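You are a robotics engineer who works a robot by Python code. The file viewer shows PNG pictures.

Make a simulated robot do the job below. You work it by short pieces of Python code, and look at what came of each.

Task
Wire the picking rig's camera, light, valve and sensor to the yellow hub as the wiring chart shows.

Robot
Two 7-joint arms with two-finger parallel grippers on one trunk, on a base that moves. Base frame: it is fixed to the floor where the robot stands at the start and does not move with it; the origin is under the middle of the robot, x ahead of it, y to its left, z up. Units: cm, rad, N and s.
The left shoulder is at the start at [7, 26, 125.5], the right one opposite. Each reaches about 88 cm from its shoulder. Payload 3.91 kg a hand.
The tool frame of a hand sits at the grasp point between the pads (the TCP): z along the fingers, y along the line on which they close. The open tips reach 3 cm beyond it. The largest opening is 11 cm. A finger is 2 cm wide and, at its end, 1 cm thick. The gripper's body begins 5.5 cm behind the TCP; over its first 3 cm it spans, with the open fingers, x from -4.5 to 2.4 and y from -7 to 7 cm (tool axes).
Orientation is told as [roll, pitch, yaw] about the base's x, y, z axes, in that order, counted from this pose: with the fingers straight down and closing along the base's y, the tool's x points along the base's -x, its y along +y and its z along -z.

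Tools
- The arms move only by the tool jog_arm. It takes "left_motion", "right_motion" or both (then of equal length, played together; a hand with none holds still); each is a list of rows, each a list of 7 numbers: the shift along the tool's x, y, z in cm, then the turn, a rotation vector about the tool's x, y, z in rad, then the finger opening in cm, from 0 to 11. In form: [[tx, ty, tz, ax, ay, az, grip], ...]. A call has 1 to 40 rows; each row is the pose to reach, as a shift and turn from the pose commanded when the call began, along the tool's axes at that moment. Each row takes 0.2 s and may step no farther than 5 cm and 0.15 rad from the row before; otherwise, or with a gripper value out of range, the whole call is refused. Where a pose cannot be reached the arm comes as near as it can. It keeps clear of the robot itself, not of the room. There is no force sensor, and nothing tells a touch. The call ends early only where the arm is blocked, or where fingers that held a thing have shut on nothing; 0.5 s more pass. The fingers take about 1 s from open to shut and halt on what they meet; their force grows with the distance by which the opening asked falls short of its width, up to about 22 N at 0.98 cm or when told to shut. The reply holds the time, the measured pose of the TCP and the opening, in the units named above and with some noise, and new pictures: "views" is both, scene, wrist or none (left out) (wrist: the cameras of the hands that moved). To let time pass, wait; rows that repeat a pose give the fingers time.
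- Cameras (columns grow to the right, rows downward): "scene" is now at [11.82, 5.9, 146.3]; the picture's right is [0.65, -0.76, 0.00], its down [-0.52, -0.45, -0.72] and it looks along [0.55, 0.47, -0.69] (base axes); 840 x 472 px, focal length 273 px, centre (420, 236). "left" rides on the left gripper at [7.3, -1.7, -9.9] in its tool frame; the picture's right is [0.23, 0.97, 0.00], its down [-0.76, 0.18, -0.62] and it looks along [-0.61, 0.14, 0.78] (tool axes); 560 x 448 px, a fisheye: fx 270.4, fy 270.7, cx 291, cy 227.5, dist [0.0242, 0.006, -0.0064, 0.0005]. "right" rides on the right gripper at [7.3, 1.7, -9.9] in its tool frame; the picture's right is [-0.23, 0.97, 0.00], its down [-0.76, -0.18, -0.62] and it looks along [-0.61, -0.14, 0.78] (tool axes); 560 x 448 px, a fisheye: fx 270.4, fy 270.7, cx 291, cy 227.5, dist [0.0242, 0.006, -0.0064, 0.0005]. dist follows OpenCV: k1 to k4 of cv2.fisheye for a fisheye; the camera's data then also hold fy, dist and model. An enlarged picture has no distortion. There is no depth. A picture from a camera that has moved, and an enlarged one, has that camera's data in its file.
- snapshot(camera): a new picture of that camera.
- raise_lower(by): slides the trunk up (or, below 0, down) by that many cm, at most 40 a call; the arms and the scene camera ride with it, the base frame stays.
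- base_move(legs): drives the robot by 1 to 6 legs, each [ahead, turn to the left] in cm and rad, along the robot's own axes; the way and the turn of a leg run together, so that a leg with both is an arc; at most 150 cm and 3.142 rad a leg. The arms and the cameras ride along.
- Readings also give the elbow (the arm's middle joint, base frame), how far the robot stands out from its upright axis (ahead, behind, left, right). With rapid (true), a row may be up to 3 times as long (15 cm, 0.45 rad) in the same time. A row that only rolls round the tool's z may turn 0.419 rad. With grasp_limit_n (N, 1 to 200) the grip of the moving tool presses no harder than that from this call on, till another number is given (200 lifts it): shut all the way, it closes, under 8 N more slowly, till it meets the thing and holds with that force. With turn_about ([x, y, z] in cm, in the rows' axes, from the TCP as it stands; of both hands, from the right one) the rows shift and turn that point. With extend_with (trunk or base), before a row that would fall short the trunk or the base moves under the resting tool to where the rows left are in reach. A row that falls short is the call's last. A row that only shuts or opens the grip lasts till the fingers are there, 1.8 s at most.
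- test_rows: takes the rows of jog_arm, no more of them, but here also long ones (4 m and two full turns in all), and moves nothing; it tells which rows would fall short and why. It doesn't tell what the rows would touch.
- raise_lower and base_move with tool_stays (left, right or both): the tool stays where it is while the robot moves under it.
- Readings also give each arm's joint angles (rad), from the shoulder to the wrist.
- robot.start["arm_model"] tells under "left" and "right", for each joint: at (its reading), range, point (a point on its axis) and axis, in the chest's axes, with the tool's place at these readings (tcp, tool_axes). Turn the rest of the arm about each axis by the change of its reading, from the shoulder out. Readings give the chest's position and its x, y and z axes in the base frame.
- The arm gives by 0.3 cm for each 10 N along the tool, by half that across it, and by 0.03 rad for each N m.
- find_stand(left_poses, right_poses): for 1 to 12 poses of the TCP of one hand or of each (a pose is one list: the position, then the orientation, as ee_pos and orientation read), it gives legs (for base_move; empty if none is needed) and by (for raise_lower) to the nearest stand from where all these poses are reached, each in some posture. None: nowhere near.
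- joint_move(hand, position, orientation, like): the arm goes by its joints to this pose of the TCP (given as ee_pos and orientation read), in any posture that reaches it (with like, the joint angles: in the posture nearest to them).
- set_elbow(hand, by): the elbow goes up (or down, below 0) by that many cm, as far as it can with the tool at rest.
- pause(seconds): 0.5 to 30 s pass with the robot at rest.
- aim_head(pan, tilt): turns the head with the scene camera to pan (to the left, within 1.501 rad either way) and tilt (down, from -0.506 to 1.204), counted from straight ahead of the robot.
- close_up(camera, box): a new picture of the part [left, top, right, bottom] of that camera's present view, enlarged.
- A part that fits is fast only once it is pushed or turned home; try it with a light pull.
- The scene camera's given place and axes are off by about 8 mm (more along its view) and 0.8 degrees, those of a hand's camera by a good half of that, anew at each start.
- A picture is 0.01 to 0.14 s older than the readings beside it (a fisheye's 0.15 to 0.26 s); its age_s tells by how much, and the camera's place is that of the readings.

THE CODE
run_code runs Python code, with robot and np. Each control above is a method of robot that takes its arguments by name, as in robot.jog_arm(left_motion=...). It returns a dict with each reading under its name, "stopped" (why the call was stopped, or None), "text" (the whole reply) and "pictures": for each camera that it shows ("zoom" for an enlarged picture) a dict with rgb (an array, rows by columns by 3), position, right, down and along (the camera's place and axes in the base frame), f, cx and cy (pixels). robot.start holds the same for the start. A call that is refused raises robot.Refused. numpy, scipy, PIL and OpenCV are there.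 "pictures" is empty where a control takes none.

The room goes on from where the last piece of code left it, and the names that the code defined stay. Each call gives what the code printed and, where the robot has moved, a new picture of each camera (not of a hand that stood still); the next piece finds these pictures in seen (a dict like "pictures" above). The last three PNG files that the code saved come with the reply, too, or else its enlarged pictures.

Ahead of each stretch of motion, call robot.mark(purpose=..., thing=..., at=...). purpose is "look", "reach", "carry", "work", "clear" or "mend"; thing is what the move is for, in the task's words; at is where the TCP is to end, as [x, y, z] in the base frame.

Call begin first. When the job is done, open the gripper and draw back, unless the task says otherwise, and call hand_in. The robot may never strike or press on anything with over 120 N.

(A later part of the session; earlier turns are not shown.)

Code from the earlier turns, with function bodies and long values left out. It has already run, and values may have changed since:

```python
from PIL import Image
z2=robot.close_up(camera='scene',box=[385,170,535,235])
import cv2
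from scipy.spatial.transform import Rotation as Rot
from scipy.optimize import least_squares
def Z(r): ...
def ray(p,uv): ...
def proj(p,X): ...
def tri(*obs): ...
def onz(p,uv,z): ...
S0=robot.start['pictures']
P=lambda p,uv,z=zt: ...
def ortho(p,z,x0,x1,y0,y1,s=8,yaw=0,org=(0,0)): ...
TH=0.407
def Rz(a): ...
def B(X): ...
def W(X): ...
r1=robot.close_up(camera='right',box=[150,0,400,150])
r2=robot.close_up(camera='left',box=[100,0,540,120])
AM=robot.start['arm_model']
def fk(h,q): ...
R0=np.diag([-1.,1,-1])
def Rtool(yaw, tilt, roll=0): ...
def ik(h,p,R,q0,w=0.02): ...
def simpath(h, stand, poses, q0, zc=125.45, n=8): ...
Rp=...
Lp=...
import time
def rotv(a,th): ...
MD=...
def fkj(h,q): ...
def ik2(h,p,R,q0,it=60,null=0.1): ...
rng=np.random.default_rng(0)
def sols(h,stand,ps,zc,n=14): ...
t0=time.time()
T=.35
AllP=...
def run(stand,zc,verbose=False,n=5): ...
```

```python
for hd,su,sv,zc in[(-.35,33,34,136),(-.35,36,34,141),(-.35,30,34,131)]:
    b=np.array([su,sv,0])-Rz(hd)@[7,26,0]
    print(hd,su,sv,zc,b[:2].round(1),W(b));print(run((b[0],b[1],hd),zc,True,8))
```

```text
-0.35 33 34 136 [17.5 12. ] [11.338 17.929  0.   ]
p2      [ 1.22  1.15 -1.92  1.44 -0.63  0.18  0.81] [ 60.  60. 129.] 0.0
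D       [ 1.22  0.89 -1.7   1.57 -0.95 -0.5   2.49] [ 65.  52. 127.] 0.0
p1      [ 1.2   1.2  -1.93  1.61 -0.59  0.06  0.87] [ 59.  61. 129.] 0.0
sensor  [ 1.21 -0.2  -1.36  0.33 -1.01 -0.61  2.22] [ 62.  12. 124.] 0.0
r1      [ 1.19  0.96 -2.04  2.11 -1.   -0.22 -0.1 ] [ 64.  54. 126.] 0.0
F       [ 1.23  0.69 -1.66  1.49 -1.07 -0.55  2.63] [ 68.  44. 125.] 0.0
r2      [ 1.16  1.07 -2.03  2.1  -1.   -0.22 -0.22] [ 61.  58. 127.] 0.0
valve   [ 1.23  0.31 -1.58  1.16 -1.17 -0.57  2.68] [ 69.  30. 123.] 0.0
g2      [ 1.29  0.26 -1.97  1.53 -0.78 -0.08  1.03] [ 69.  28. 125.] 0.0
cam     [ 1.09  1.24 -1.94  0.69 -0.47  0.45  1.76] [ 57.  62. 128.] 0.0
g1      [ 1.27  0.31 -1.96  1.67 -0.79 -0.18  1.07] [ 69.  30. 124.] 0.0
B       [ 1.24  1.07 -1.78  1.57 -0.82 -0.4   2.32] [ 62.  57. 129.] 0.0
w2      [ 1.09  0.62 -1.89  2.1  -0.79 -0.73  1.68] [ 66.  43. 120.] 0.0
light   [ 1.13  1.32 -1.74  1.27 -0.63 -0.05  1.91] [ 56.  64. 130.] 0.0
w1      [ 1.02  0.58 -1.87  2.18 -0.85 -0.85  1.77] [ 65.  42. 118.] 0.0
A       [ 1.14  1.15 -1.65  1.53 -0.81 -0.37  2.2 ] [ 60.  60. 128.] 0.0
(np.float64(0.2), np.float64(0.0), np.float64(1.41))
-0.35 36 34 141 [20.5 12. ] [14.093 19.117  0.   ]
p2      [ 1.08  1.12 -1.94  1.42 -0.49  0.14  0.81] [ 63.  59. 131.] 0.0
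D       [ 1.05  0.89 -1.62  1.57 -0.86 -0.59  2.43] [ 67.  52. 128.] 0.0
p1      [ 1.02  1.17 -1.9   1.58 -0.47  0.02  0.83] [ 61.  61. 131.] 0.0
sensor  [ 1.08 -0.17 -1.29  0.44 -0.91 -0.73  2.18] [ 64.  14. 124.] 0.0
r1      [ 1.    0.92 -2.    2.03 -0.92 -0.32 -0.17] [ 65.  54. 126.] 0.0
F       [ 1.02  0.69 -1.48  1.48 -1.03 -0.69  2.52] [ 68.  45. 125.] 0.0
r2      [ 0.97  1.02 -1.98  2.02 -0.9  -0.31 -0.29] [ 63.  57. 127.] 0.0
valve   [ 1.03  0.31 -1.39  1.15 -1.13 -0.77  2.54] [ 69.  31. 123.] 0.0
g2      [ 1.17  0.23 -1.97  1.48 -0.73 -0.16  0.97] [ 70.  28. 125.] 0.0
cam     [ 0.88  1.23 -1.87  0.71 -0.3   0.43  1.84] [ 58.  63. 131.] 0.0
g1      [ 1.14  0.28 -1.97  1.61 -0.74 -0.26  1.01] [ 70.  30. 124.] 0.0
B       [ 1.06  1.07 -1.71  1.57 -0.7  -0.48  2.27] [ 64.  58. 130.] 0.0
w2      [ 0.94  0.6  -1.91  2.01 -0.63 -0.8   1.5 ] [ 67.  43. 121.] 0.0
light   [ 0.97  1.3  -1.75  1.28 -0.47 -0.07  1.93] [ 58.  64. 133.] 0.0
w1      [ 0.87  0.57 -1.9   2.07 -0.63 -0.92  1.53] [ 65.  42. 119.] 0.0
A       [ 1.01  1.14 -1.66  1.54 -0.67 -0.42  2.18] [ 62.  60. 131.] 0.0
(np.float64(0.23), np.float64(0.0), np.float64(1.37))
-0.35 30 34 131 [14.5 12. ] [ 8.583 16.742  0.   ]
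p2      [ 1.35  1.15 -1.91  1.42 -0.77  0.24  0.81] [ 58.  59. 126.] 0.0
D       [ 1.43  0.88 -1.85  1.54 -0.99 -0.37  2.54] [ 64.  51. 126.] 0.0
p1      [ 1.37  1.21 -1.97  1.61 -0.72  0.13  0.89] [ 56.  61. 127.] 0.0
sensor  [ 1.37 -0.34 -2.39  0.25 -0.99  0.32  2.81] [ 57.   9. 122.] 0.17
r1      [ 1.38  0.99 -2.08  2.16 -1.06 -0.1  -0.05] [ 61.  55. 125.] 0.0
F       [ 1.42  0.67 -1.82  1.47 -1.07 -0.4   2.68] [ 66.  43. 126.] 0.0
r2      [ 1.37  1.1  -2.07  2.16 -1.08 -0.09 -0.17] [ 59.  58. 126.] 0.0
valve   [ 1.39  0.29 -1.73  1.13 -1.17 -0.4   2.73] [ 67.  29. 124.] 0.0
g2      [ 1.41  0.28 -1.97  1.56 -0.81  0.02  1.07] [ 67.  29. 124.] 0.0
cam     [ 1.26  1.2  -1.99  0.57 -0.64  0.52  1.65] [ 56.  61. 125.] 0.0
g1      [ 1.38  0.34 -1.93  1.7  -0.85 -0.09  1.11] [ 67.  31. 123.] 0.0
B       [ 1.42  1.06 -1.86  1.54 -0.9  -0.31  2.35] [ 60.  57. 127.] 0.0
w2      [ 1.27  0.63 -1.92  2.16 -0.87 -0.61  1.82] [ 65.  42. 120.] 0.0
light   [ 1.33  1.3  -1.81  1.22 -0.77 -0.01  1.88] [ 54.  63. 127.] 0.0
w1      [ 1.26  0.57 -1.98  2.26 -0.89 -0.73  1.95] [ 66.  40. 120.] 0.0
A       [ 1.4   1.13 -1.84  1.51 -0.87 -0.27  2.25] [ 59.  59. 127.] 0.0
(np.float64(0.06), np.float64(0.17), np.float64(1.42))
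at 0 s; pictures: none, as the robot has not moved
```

```python
stand=(20.4,11.8,-.4);zc=138.5
CAM={}
for h in('left','right'):
    p=S0[h];Rc=np.array([p['right'],p['down'],p['along']]).T
    Rch=np.array(robot.start['chest axes']).T
    Rt=Rch@np.array(AM[h]['tool_axes']).T;tt=np.array(robot.start['chest position'])+Rch@np.array(AM[h]['tcp'])
    CAM[h]=(Rt.T@Rc,Rt.T@(p['position']-tt));print(h,CAM[h][0].T.round(4).tolist(),CAM[h][1])
socks=np.array([[87,v,89.5] for v in(-6.6,8,32,75)])
def rcam(q):
    p,R,pts,_=fkj('right',q);M=Rz(stand[2]);o=np.array([stand[0],stand[1],zc])
    p=M@p+o;R=M@R;Rc=R@CAM['right'][0]
    cam=dict(S0['right']);cam.update(position=p+R@CAM['right'][1],right=Rc[:,0],down=Rc[:,1],along=Rc[:,2])
    return p,R,cam,(M@pts.T).T+o
q0=np.array(AM['right']['at']);lo,hi=MD['right'][5]
def cost(q,box):
    p,R,cam,pts=rcam(q);uv=np.array([proj(cam,s) for s in socks])
    hp=np.array([p+R@x for x in([0,6.5,3],[0,-6.5,3],[0,7,-6],[0,-7,-6],[10,2,-10])])
    r=lambda x:np.maximum(0,x)
    return np.r_[q-q0,.5*r(box[0]-uv[:,0]),.5*r(uv[:,0]-box[2]),.5*r(box[1]-uv[:,1]),.5*r(uv[:,1]-box[3]),3*r(hp[:,1]+23),3*r(98-hp[:,2]),.35*(cam['position']-[76,-33,110])]
res=[]
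for box in([215,30,375,255],[80,30,500,135]):
  for i in range(10):
    r=least_squares(cost,np.clip(q0+rng.normal(0,1,7)*(i>0),lo+.21,hi-.21),bounds=(lo+.2,hi-.2),args=(box,),max_nfev=80);res.append((r.cost,r.x))
for cst,q in sorted(res,key=lambda x:x[0])[:10]:
    p,R,cam,pts=rcam(q);print(round(cst,2),q.round(2),'tcp',p.round(0),'cam',cam['position'].round(0),'z',R[:,2].round(2),'el',pts[3].round(0),Rot.from_matrix(R@R0).as_euler('xyz').round(2))
```

```text
left [[0.2286, 0.9736, -0.0], [-0.7616, 0.1787, -0.6229], [-0.6063, 0.1424, 0.7823]] [ 7.391 -1.66  -9.88 ]
right [[-0.2262, 0.974, 0.0004], [-0.7617, -0.1767, -0.6234], [-0.6072, -0.1413, 0.782]] [ 7.473  1.626 -9.962]
1.84 [ 1.06  0.46 -1.21  0.89 -0.8   0.39 -2.52] tcp [ 77. -29. 100.] cam [ 76. -33. 111.] z [ 0.55  0.61 -0.56] el [ 40. -40. 122.] [-0.    0.97 -2.31]
1.95 [ 1.06  0.39 -1.13  0.71 -0.9   0.47 -2.7 ] tcp [ 78. -29. 100.] cam [ 76. -34. 111.] z [ 0.54  0.66 -0.52] el [ 42. -38. 122.] [ 0.01  1.02 -2.25]
2.73 [ 1.23  0.37 -1.75  0.61 -0.76  1.2  -2.27] tcp [ 72. -28. 102.] cam [ 75. -36. 111.] z [ 0.24  0.89 -0.39] el [ 44. -38. 126.] [-0.8   0.97 -2.74]
2.76 [ 1.24  0.41 -1.74  0.69 -0.73  1.15 -2.19] tcp [ 71. -28. 102.] cam [ 74. -36. 111.] z [ 0.24  0.88 -0.4 ] el [ 43. -39. 126.] [-0.83  0.94 -2.77]
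2.78 [ 1.24  0.41 -1.72  0.69 -0.81  1.14 -2.21] tcp [ 71. -28. 102.] cam [ 74. -36. 111.] z [ 0.23  0.88 -0.41] el [ 43. -39. 126.] [-0.86  0.9  -2.8 ]
2.99 [ 1.19  0.59 -1.36  1.17 -0.92  0.29 -1.75] tcp [ 72. -30. 103.] cam [ 75. -36. 113.] z [ 0.41  0.57 -0.72] el [ 38. -44. 127.] [-0.52  0.59 -3.  ]
3.39 [ 1.5   0.56 -2.02  1.25 -0.51  0.54 -1.33] tcp [ 71. -30. 103.] cam [ 75. -36. 113.] z [ 0.3   0.57 -0.76] el [ 40. -44. 135.] [-0.56  0.46 -3.01]
3.72 [ 1.54  0.45 -2.05  1.09 -0.72  0.71 -1.11] tcp [ 71. -30. 104.] cam [ 77. -37. 112.] z [ 0.14  0.57 -0.81] el [ 44. -42. 136.] [-0.61  0.14  3.11]
4.33 [ 1.36  0.55 -2.04  1.02 -0.16  1.1  -1.36] tcp [ 69. -29. 104.] cam [ 74. -37. 112.] z [ 0.2   0.89 -0.42] el [ 40. -44. 130.] [-1.02  0.64 -3.01]
5.21 [ 0.8   0.47 -0.78  1.09 -0.67  0.3  -1.59] tcp [ 79. -28. 105.] cam [ 76. -39. 110.] z [ 0.77  0.58 -0.25] el [ 35. -39. 116.] [-1.26  0.6   2.39]
at 0 s; pictures: none, as the robot has not moved
```

```python
robot.mark(purpose='reach',thing='purple lead (stand at the wiring bench)',at=[51.6,60.3,129.9])
r=robot.raise_lower(by=13)
print(r['text'])
r=robot.base_move(legs=[[4.02,1.1],[16.73,0],[4.02,-1.1]])
print(r['text']);last=r
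```

```text
time_s: 2.2
left_ee_pos: [37.55, 41.29, 129.73]
left_orientation: [0.001, 0.0, 0.001]
left_gripper_width: 10.98
left_joint angles: [-0.283, 2.293, 0.407, 2.25, -1.117, 0.538, 2.632]
left_elbow: [17.15, 53.51, 162.76]
right_ee_pos: [31.49, 3.73, 137.03]
right_orientation: [-0.001, 0.003, -0.002]
right_gripper_width: 11.01
right_joint angles: [2.32, -0.047, -1.442, 1.958, -1.306, 0.712, -2.557]
right_elbow: [34.08, -21.43, 164.27]
trunk travel left (down, up): [-89.5, 4.5]
robot x, y, heading: [-0.17, -0.08, 0.002]
stands out: [42.8, 28.4, 61.9, 32.3]
chest position: [0.01, 0.12, 138.55]
chest axes: [[1.0, 0.0, -0.0004], [0.0, 1.0, -0.0005], [0.0004, 0.0005, 1.0]]
head pan, tilt: [0.712, 0.764]
time_s: 9.4
left_ee_pos: [50.67, 61.22, 129.74]
left_orientation: [0.0, -0.002, 0.018]
left_gripper_width: 10.98
left_joint angles: [-0.279, 2.293, 0.405, 2.25, -1.119, 0.539, 2.63]
left_elbow: [29.88, 73.26, 162.68]
right_ee_pos: [45.23, 23.62, 137.11]
right_orientation: [0.001, 0.0, 0.017]
right_gripper_width: 11.01
right_joint angles: [2.32, -0.045, -1.44, 1.958, -1.306, 0.714, -2.557]
right_elbow: [48.62, -1.33, 164.33]
trunk travel left (down, up): [-89.5, 4.5]
robot x, y, heading: [14.1, 19.62, 0.02]
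stands out: [42.6, 28.4, 62.0, 32.3]
chest position: [13.91, 19.31, 138.52]
chest axes: [[0.9998, 0.0186, 0.0003], [-0.0186, 0.9998, -0.0007], [-0.0003, 0.0007, 1.0]]
head pan, tilt: [0.712, 0.764]
at 9 s; pictures: scene, right, left
```

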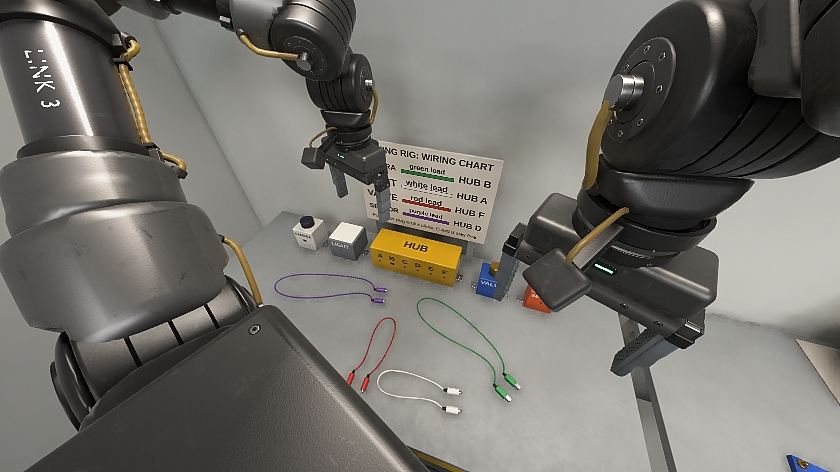

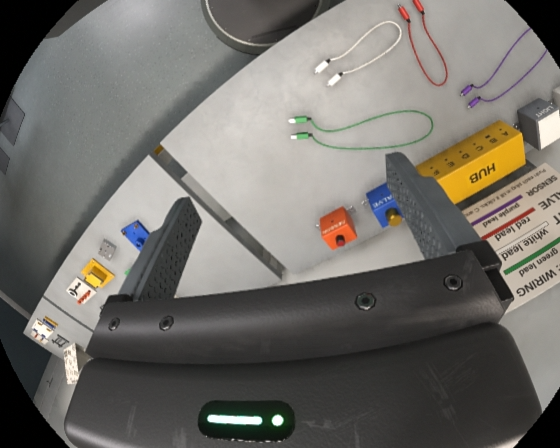

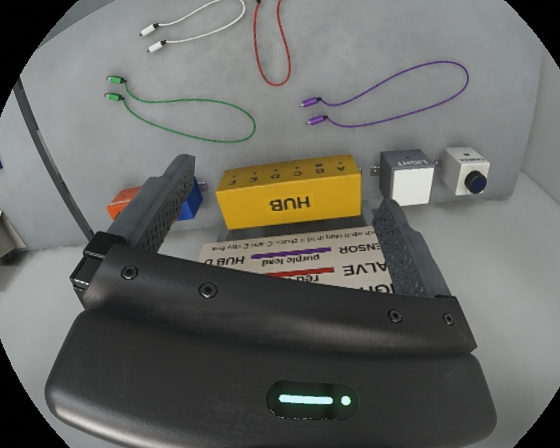

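```python
S1=dict(seen)
def zoomat(cam,X,zoom=6,base=None):
    p=base or robot.snapshot(camera=cam)['pictures'][cam]
    u,v=proj(p,X);H,Wd=p['rgb'].shape[:2]
    if cam=='scene': hw,hh=420/zoom,236/zoom
    else:
        d=np.array(X)-p['position'];cth=d@p['along']/np.linalg.norm(d)
        hw=hh=280/zoom*max(cth**2,.3)
    box=[max(0,u-hw),max(0,v-hh),min(Wd,u+hw),min(H,v+hh)]
    return Z(robot.close_up(camera=cam,box=[float(x) for x in box]))
a1=Z(robot.close_up(camera='scene',box=[350,135,515,250]))
a2=zoomat('scene',W([87,34,89.5]))
a3=zoomat('scene',W([87,68,89.5]))
```

```text
at 9 s; pictures: 022_zoom.png, 024_zoom.png, 026_zoom.png
```

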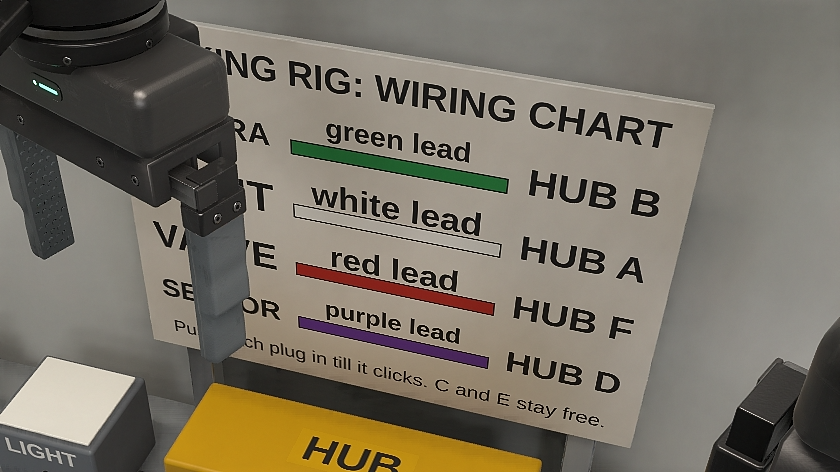

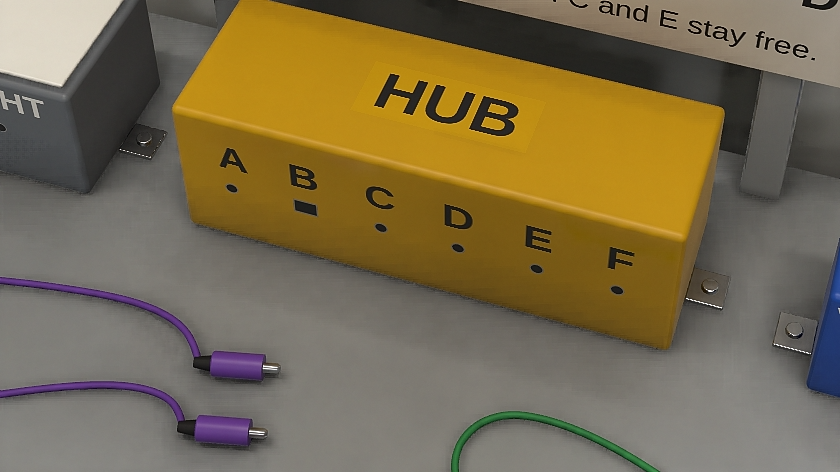

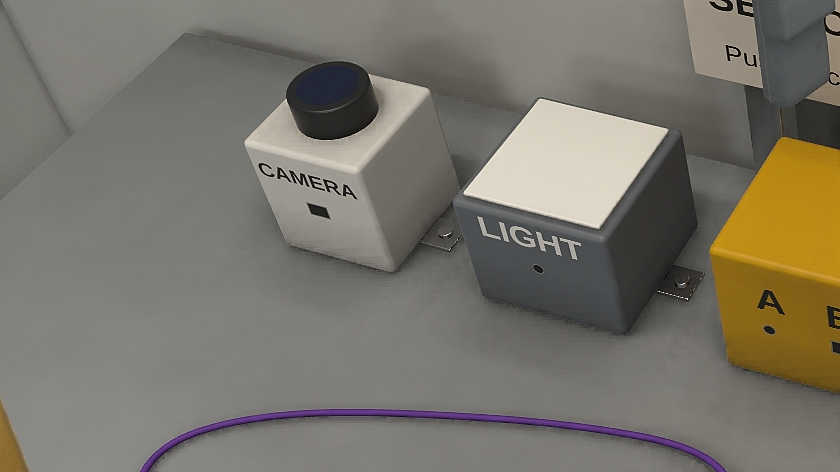

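```python
b1=zoomat('left',W([87,34,89.5]),4)
b2=zoomat('left',W([76,41,85.8]))
b3=zoomat('scene',W([76,41,85.8]))
```

```text
at 9 s; pictures: 028_zoom.png, 030_zoom.png, 032_zoom.png
```

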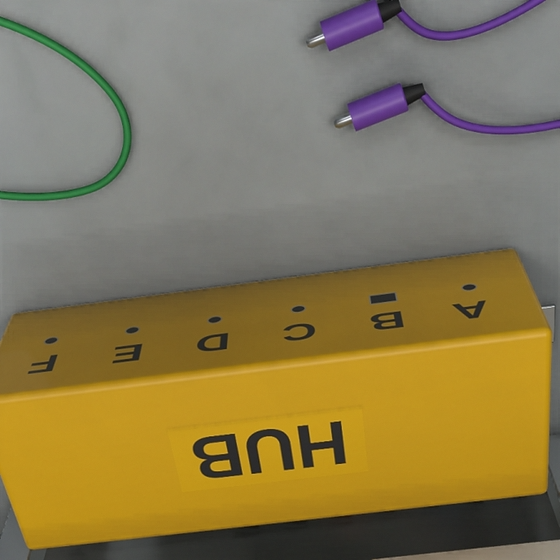

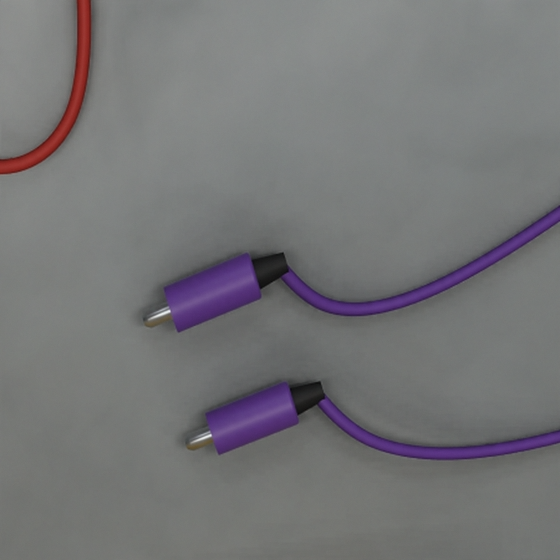

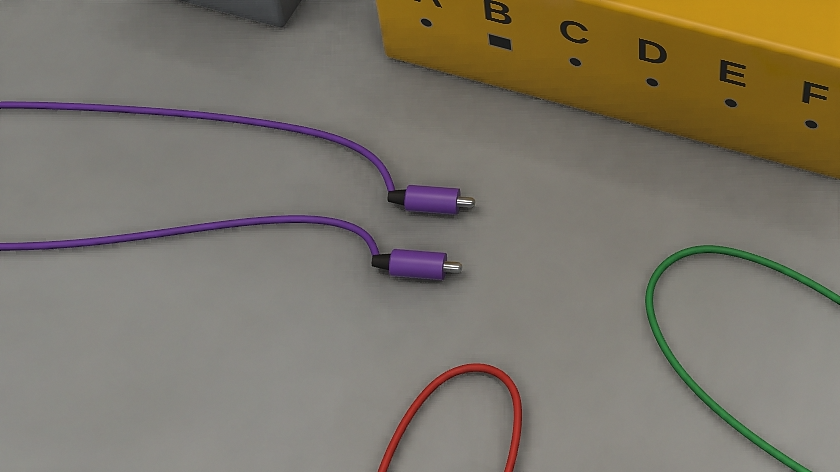

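```python
def toB(p,cam):
    q=dict(p);q['cam']=cam
    for k in('position','right','down','along'): q[k]=B(p[k])
    M=np.array([q['right'],q['down'],q['along']]).T;U,_,Vt=np.linalg.svd(M);q['R']=U@Vt
    return q
CORR={k:np.zeros(6) for k in('left','right','scene')}
def cc(p,corr=None):
    x=(corr or CORR)[p['cam']];R=p['R']@Rot.from_rotvec(x[3:]).as_matrix()
    q=dict(p);q.update(position=p['position']+p['R']@x[:3],right=R[:,0],down=R[:,1],along=R[:,2],R=R);return q
def pj(q,X):
    c=(np.atleast_2d(X)-q['position'])@q['R'];return np.c_[q['cx']+q['f']*c[:,0]/c[:,2],q['cy']+q['f']*c[:,1]/c[:,2]]
def snap(cam): return toB(robot.snapshot(camera=cam)['pictures'][cam],cam)
def grab(cam,X,zoom=6,base=None):
    p=cc(base or snap(cam));u,v=proj(p,X);H,Wd=p['rgb'].shape[:2]
    if not(3<u<Wd-3 and 3<v<H-3): return None
    if cam=='scene': hw,hh=420/zoom,236/zoom
    else:
        hw=hh=280/zoom
        for k in range(4):
            xy=[]
            for du,dv in((-1,-1),(1,-1),(1,1),(-1,1)):
                d=ray(p,(u+du*hw,v+dv*hh))[1]@p['R'];xy.append(d[:2]/max(d[2],.1))
            ext=np.ptp(xy,axis=0).max()*270.4;hw=hh=hw*np.clip(560/zoom/ext,.4,2)**.8
    box=[max(0,u-hw),max(0,v-hh),min(Wd,u+hw),min(H,v+hh)]
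    return toB(Z(robot.close_up(camera=cam,box=[float(x) for x in box])),cam)
A2,A3,B1,B2,B3=toB(a2,'scene'),toB(a3,'scene'),toB(b1,'left'),toB(b2,'left'),toB(b3,'scene')
SK={}
for n,u1,u2 in zip('ABCDEF',[(232,188),(306,208),(381,228),(458,248),(537,269),(617,290)],[(469,287),(384,298),(299,309),(215,320),(133,330),(52,341)]):
    SK[n],e=tri((A2,u1),(B1,u2));print(n,SK[n],e)
def onu(p,uv,u):
    o,d=ray(p,uv); return o+d*(u-o[0])/d[0]
SK['camera']=onu(A3,(318,211),87);SK['light']=onu(A3,(538,269),87)
SK['valve']=onu(toB(Z(z2),'scene'),(443,272),87);SK['sensor']=onu(toB(Z(z2),'scene'),(697,322),87)
print(SK)
print(tri((B3,(432,200)),(B2,(252,418))),tri((B3,(418,265)),(B2,(212,292))))
PL={'p1':[73.9,40.4,-1.42],'p2':[78,41.5,-1.42],'r1':[51.2,33.5,-3.06],'r2':[50.9,37.5,-3.06],'w1':[52.4,11.7,-1.39],'w2':[56.3,12.4,-1.39],'g1':[59.7,1.1,-2.1],'g2':[63.2,-.8,-2.1]}
def sheet(ims,name,n=4,sz=280,labels=None):
    rows=(len(ims)+n-1)//n;S=np.zeros((rows*sz,n*sz,3),'u1')
    for i,im in enumerate(ims):
        k=sz/max(im.shape[:2]);t=cv2.resize(np.ascontiguousarray(im),None,fx=k,fy=k,interpolation=cv2.INTER_AREA)[:sz,:sz].copy()
        if labels: cv2.putText(t,labels[i],(3,14),0,.5,(255,255,0),1)
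        S[i//n*sz:i//n*sz+t.shape[0],i%n*sz:i%n*sz+t.shape[1]]=t
    Image.fromarray(S).save(name)
ST={}
for cam in('left','right','scene'):
    s=snap(cam)
    for n in list(SK)+list(PL):
        X=SK[n] if n in SK else [PL[n][0],PL[n][1],85.8]
        g=grab(cam,X,6,s)
        if g: ST[(cam,n)]=g
    ks=[k for k in ST if k[0]==cam]
    sheet([ST[k]['rgb'] for k in ks],f's_{cam}.png',labels=[f"{k[1]} {ST[k]['f']/270:.1f}" for k in ks])
```

```text
A [86.328 44.034 91.232] [0.787 0.787]
B [86.341 39.74  91.119] [0.711 0.711]
C [86.249 35.398 91.187] [0.66 0.66]
D [86.184 31.058 91.242] [0.602 0.602]
E [86.186 26.737 91.13 ] [0.522 0.522]
F [86.175 22.424 91.104] [0.48 0.48]
{'A': array([86.328, 44.034, 91.232]), 'B': array([86.341, 39.74 , 91.119]), 'C': array([86.249, 35.398, 91.187]), 'D': array([86.184, 31.058, 91.242]), 'E': array([86.186, 26.737, 91.13 ]), 'F': array([86.175, 22.424, 91.104]), 'camera': array([87.   , 75.168, 89.33 ]), 'light': array([87.   , 60.071, 89.329]), 'valve': array([87.   ,  8.351, 89.129]), 'sensor': array([87.   , -6.602, 88.976])}
(array([78.562, 40.679, 86.374]), array([0.753, 0.753])) (array([74.797, 39.828, 86.007]), array([0.71, 0.71]))
at 9 s; pictures: s_left.png, s_right.png, s_scene.png
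```

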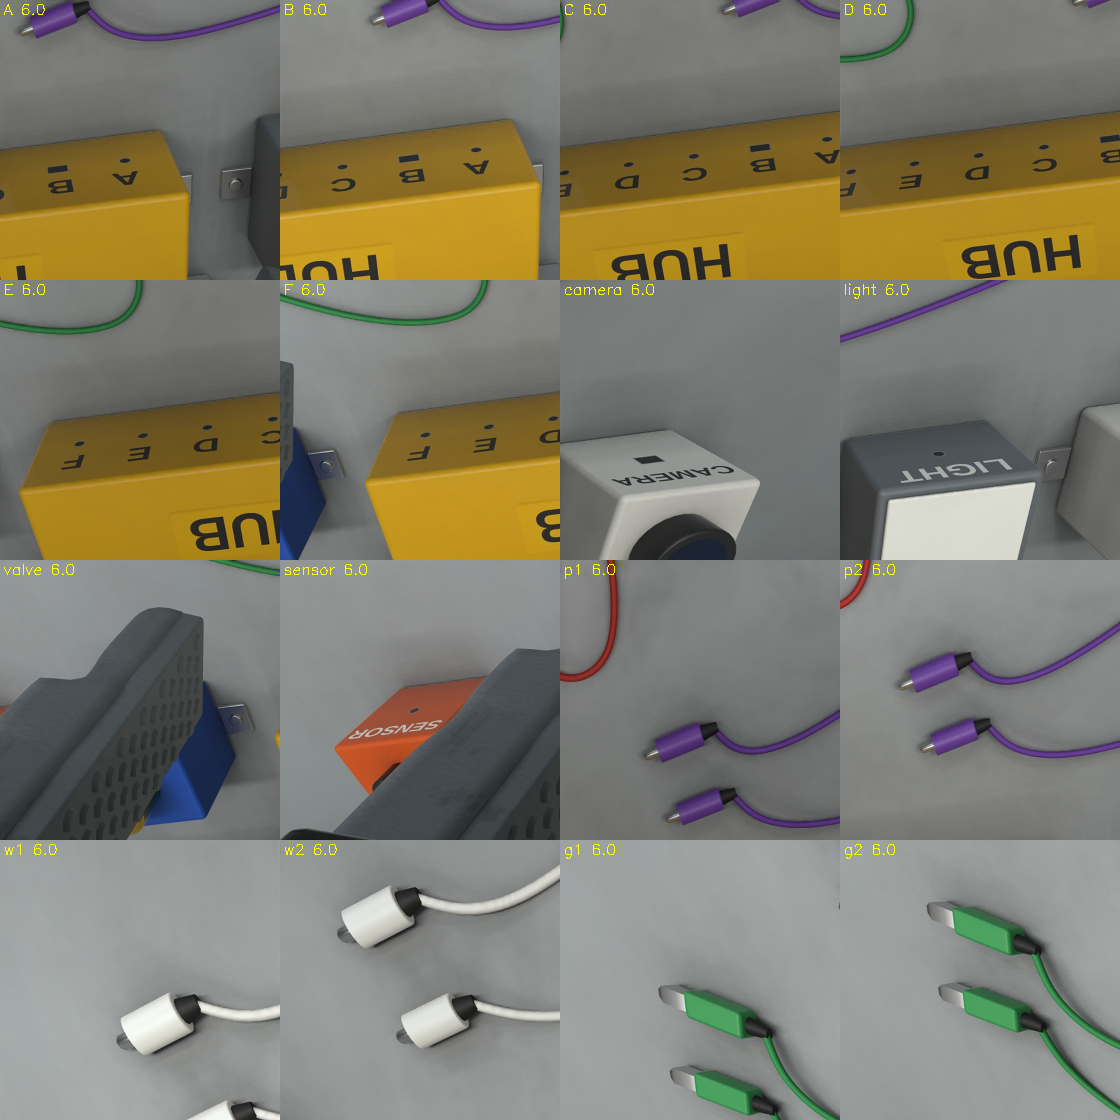

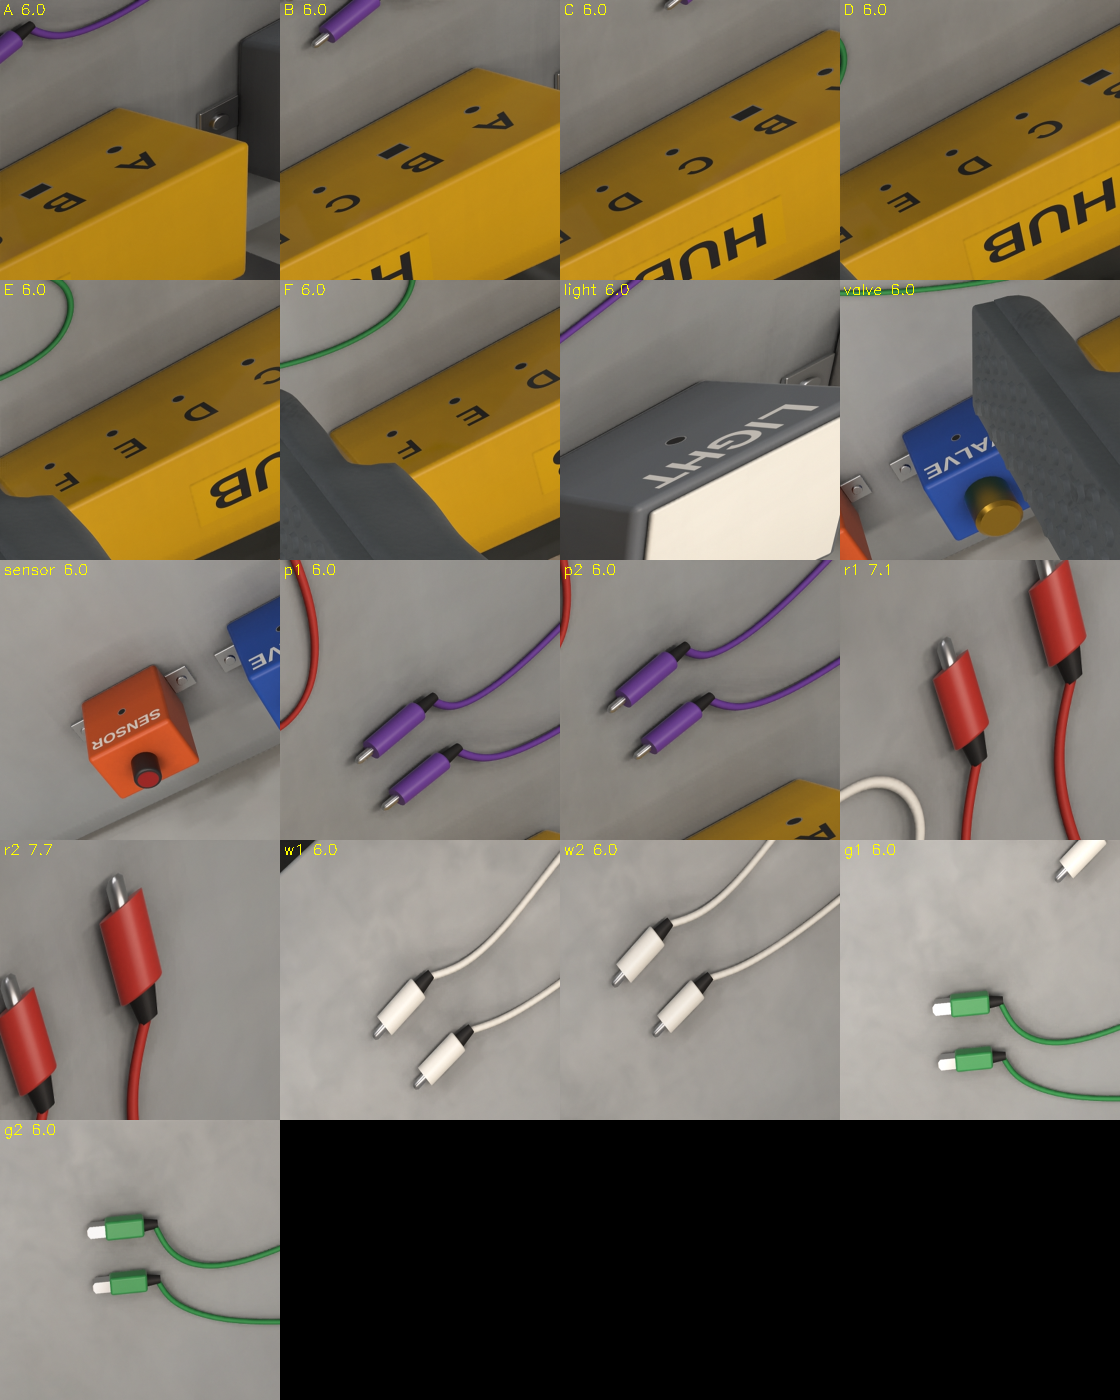

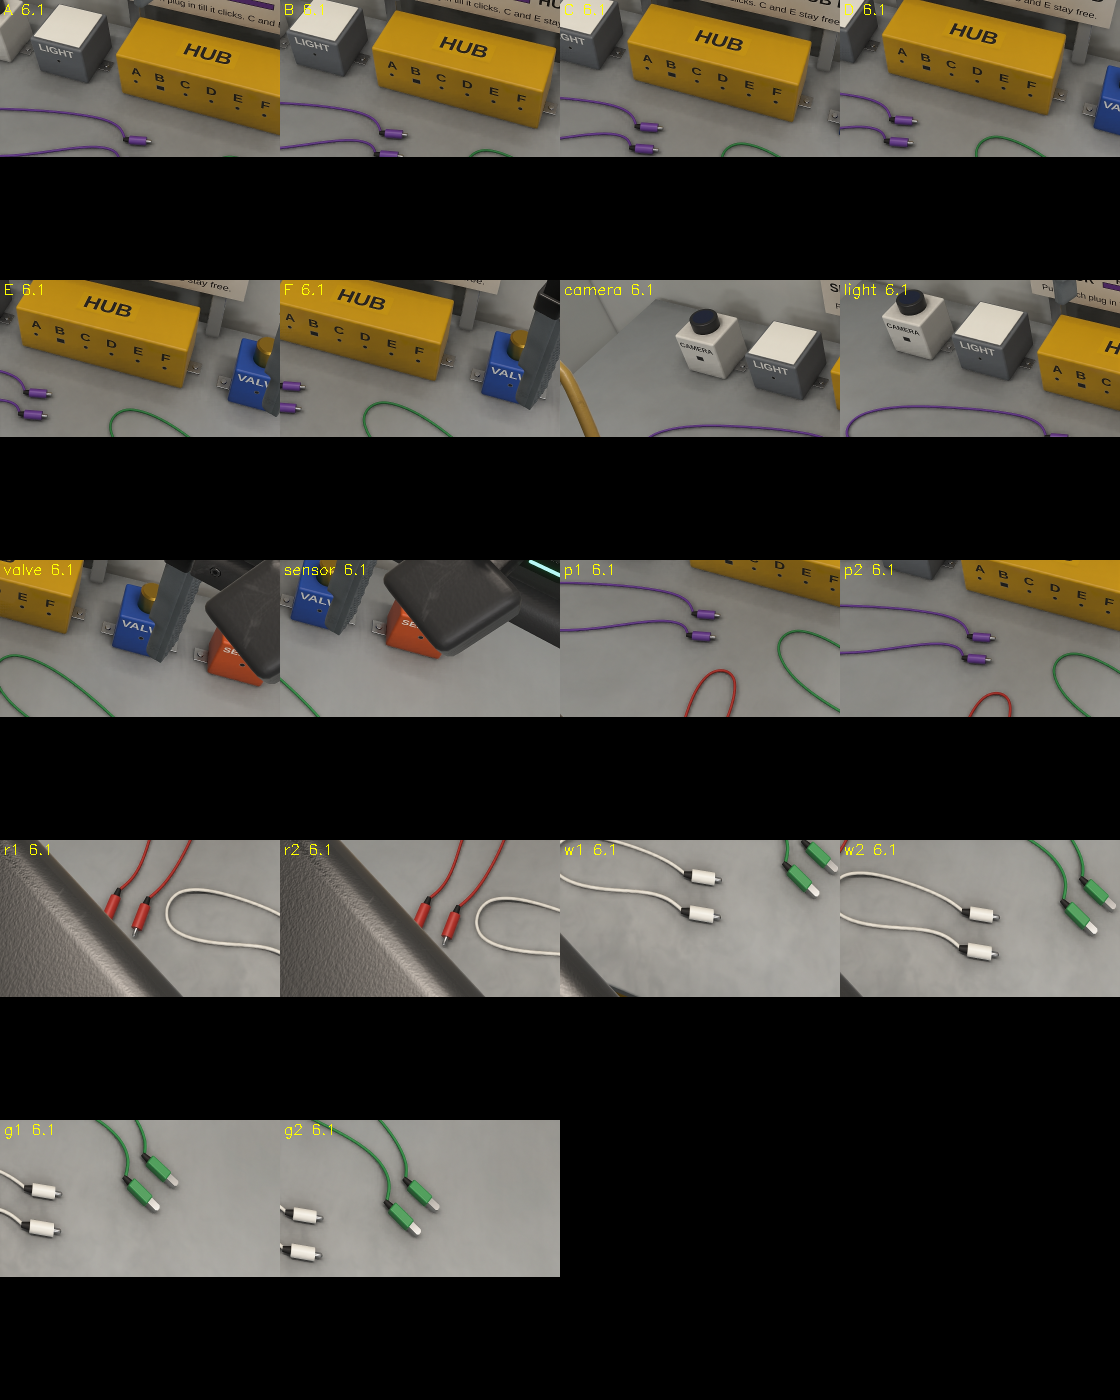

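```python
def chest(r): return np.array(r['chest position']),np.array(r['chest axes']).T
def fkB(h,q,r):
    o,M=chest(r);p,R,pts,_=fkj(h,np.array(q));return B(o+M@p),Rz(-TH)@M@R,np.array([B(o+M@x) for x in pts])
def ikB(h,p,R,q0,r,**k):
    o,M=chest(r);return ik2(h,M.T@(W(p)-o),M.T@Rz(TH)@R,q0,**k)
def eul(R): return Rot.from_matrix(R@R0).as_euler('xyz')
qR=np.array([1.06,.48,-1.21,.89,-.8,.39,-2.52])
pL=np.array([77.5,44,101.]);RL=Rtool(-1.42,T)
qL,e,_=ikB('left',pL,RL,[1.1,1.12,-1.94,1.42,-.49,.14,.81],last,null=.5);print(qL,e)
for h,q1 in(('right',qR),('left',qL)):
    q0=np.array(last[h+'_joint angles'])
    for s in np.linspace(0,1,7):
        p,R,pts=fkB(h,q0+(q1-q0)*s,last);print(h,p.round(0),R[:,2].round(2),pts[3].round(0))
```

```text
[ 1.427  1.423 -1.878  1.776 -0.867  0.117  0.872] 2.0039176010661757e-12
right [ 51.   4. 137.] [-0.  0. -1.] [ 44. -20. 165.]
right [ 57.   6. 138.] [-0.07  0.34 -0.94] [ 47. -25. 158.]
right [ 64.   4. 137.] [-0.05  0.61 -0.79] [ 49. -30. 151.]
right [ 72.  -0. 133.] [ 0.07  0.77 -0.63] [ 50. -33. 144.]
right [ 78.  -8. 125.] [ 0.24  0.82 -0.51] [ 48. -36. 136.]
right [ 81. -18. 114.] [ 0.43  0.76 -0.49] [ 45. -39. 129.]
right [ 77. -30. 100.] [ 0.55  0.61 -0.57] [ 40. -40. 122.]
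left [ 71.  36. 130.] [ 0.  0. -1.] [ 56.  55. 163.]
left [ 73.  44. 128.] [ 0.08 -0.12 -0.99] [ 51.  62. 159.]
left [ 73.  49. 124.] [ 0.13 -0.24 -0.96] [ 49.  66. 154.]
left [ 74.  51. 117.] [ 0.14 -0.34 -0.93] [ 48.  69. 147.]
left [ 74.  49. 111.] [ 0.12 -0.4  -0.91] [ 50.  69. 141.]
left [ 75.  46. 105.] [ 0.08 -0.41 -0.91] [ 54.  68. 137.]
left [ 77.  44. 101.] [ 0.05 -0.34 -0.94] [ 58.  65. 136.]
at 9 s; pictures: none, as the robot has not moved
```

```python
def jm(h,p,R,like):
    global last
    r=robot.joint_move(hand=h,position=W(p).tolist(),orientation=eul(Rz(TH)@R).tolist(),like=[float(x) for x in like]);last=r
    print(r['stopped'],B(r[h+'_ee_pos']),r[h+'_orientation'],r[h+'_joint angles'],B(r[h+'_elbow']),r['time_s']);return r
def mark(purpose,thing,p): robot.mark(purpose=purpose,thing=thing,at=[round(float(x),1) for x in W(p)])
pR,RR,_=fkB('right',qR,last)
mark('clear','right hand out of the way, beside the sensor',pR)
jm('right',pR,RR,qR)
mark('reach','purple lead, first plug',[78,42,88.4])
r=jm('left',pL,RL,[1.05,1.2,-1.75,1.75,-.55,-.1,.85])
```

```text
None [ 77.294 -29.682  99.63 ] [0.006, 0.963, -1.892] [1.068, 0.487, -1.244, 0.904, -0.773, 0.401, -2.491] [ 39.941 -40.423 122.89 ] 12.3
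None [ 77.397  44.094 101.02 ] [-0.002, -0.354, -1.01] [1.223, 1.431, -1.635, 1.77, -0.913, 0.11, 0.852] [ 57.887  64.994 135.45 ] 16.0
at 16 s; pictures: scene, right, left
```

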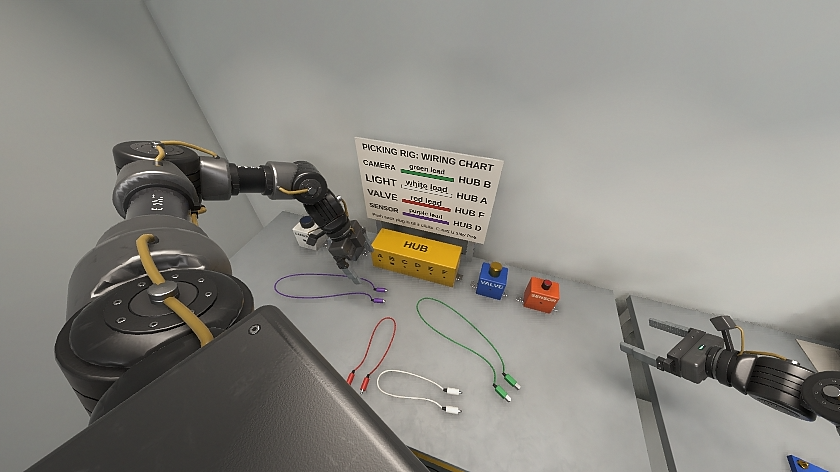

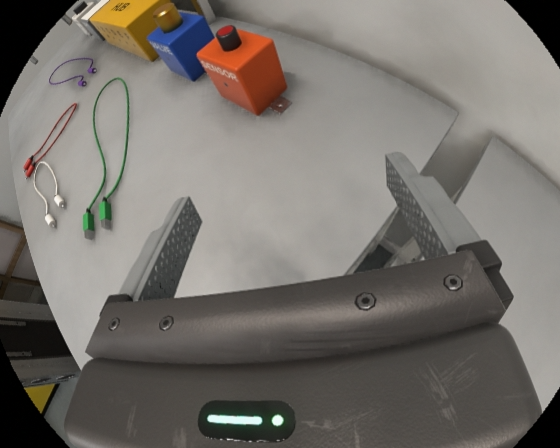

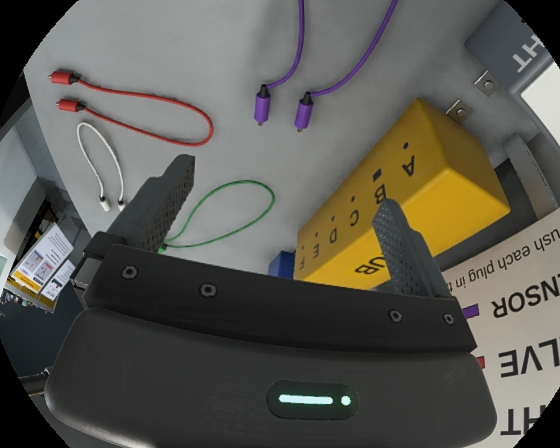

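```python
for n in 'ABCDEF': SK[n][0]=87.;SK[n][2]=89.7
ST2={}
for cam in('left','right','scene'):
    s=snap(cam)
    for n in list(SK)+list(PL):
        X=SK[n] if n in SK else [PL[n][0],PL[n][1],85.8]
        g=grab(cam,X,6,s)
        if g: ST2[(cam,n)]=g
    ks=[k for k in ST2 if k[0]==cam]
    if cam!='scene': sheet([ST2[k]['rgb'] for k in ks],f's_{cam}.png',labels=[f"{k[1]} {ST2[k]['f']/270:.1f}" for k in ks])
Image.fromarray(ST2[('scene','valve')]['rgb']).save('s_scene.png')
```

```text
at 16 s; pictures: s_left.png, s_right.png, s_scene.png
```

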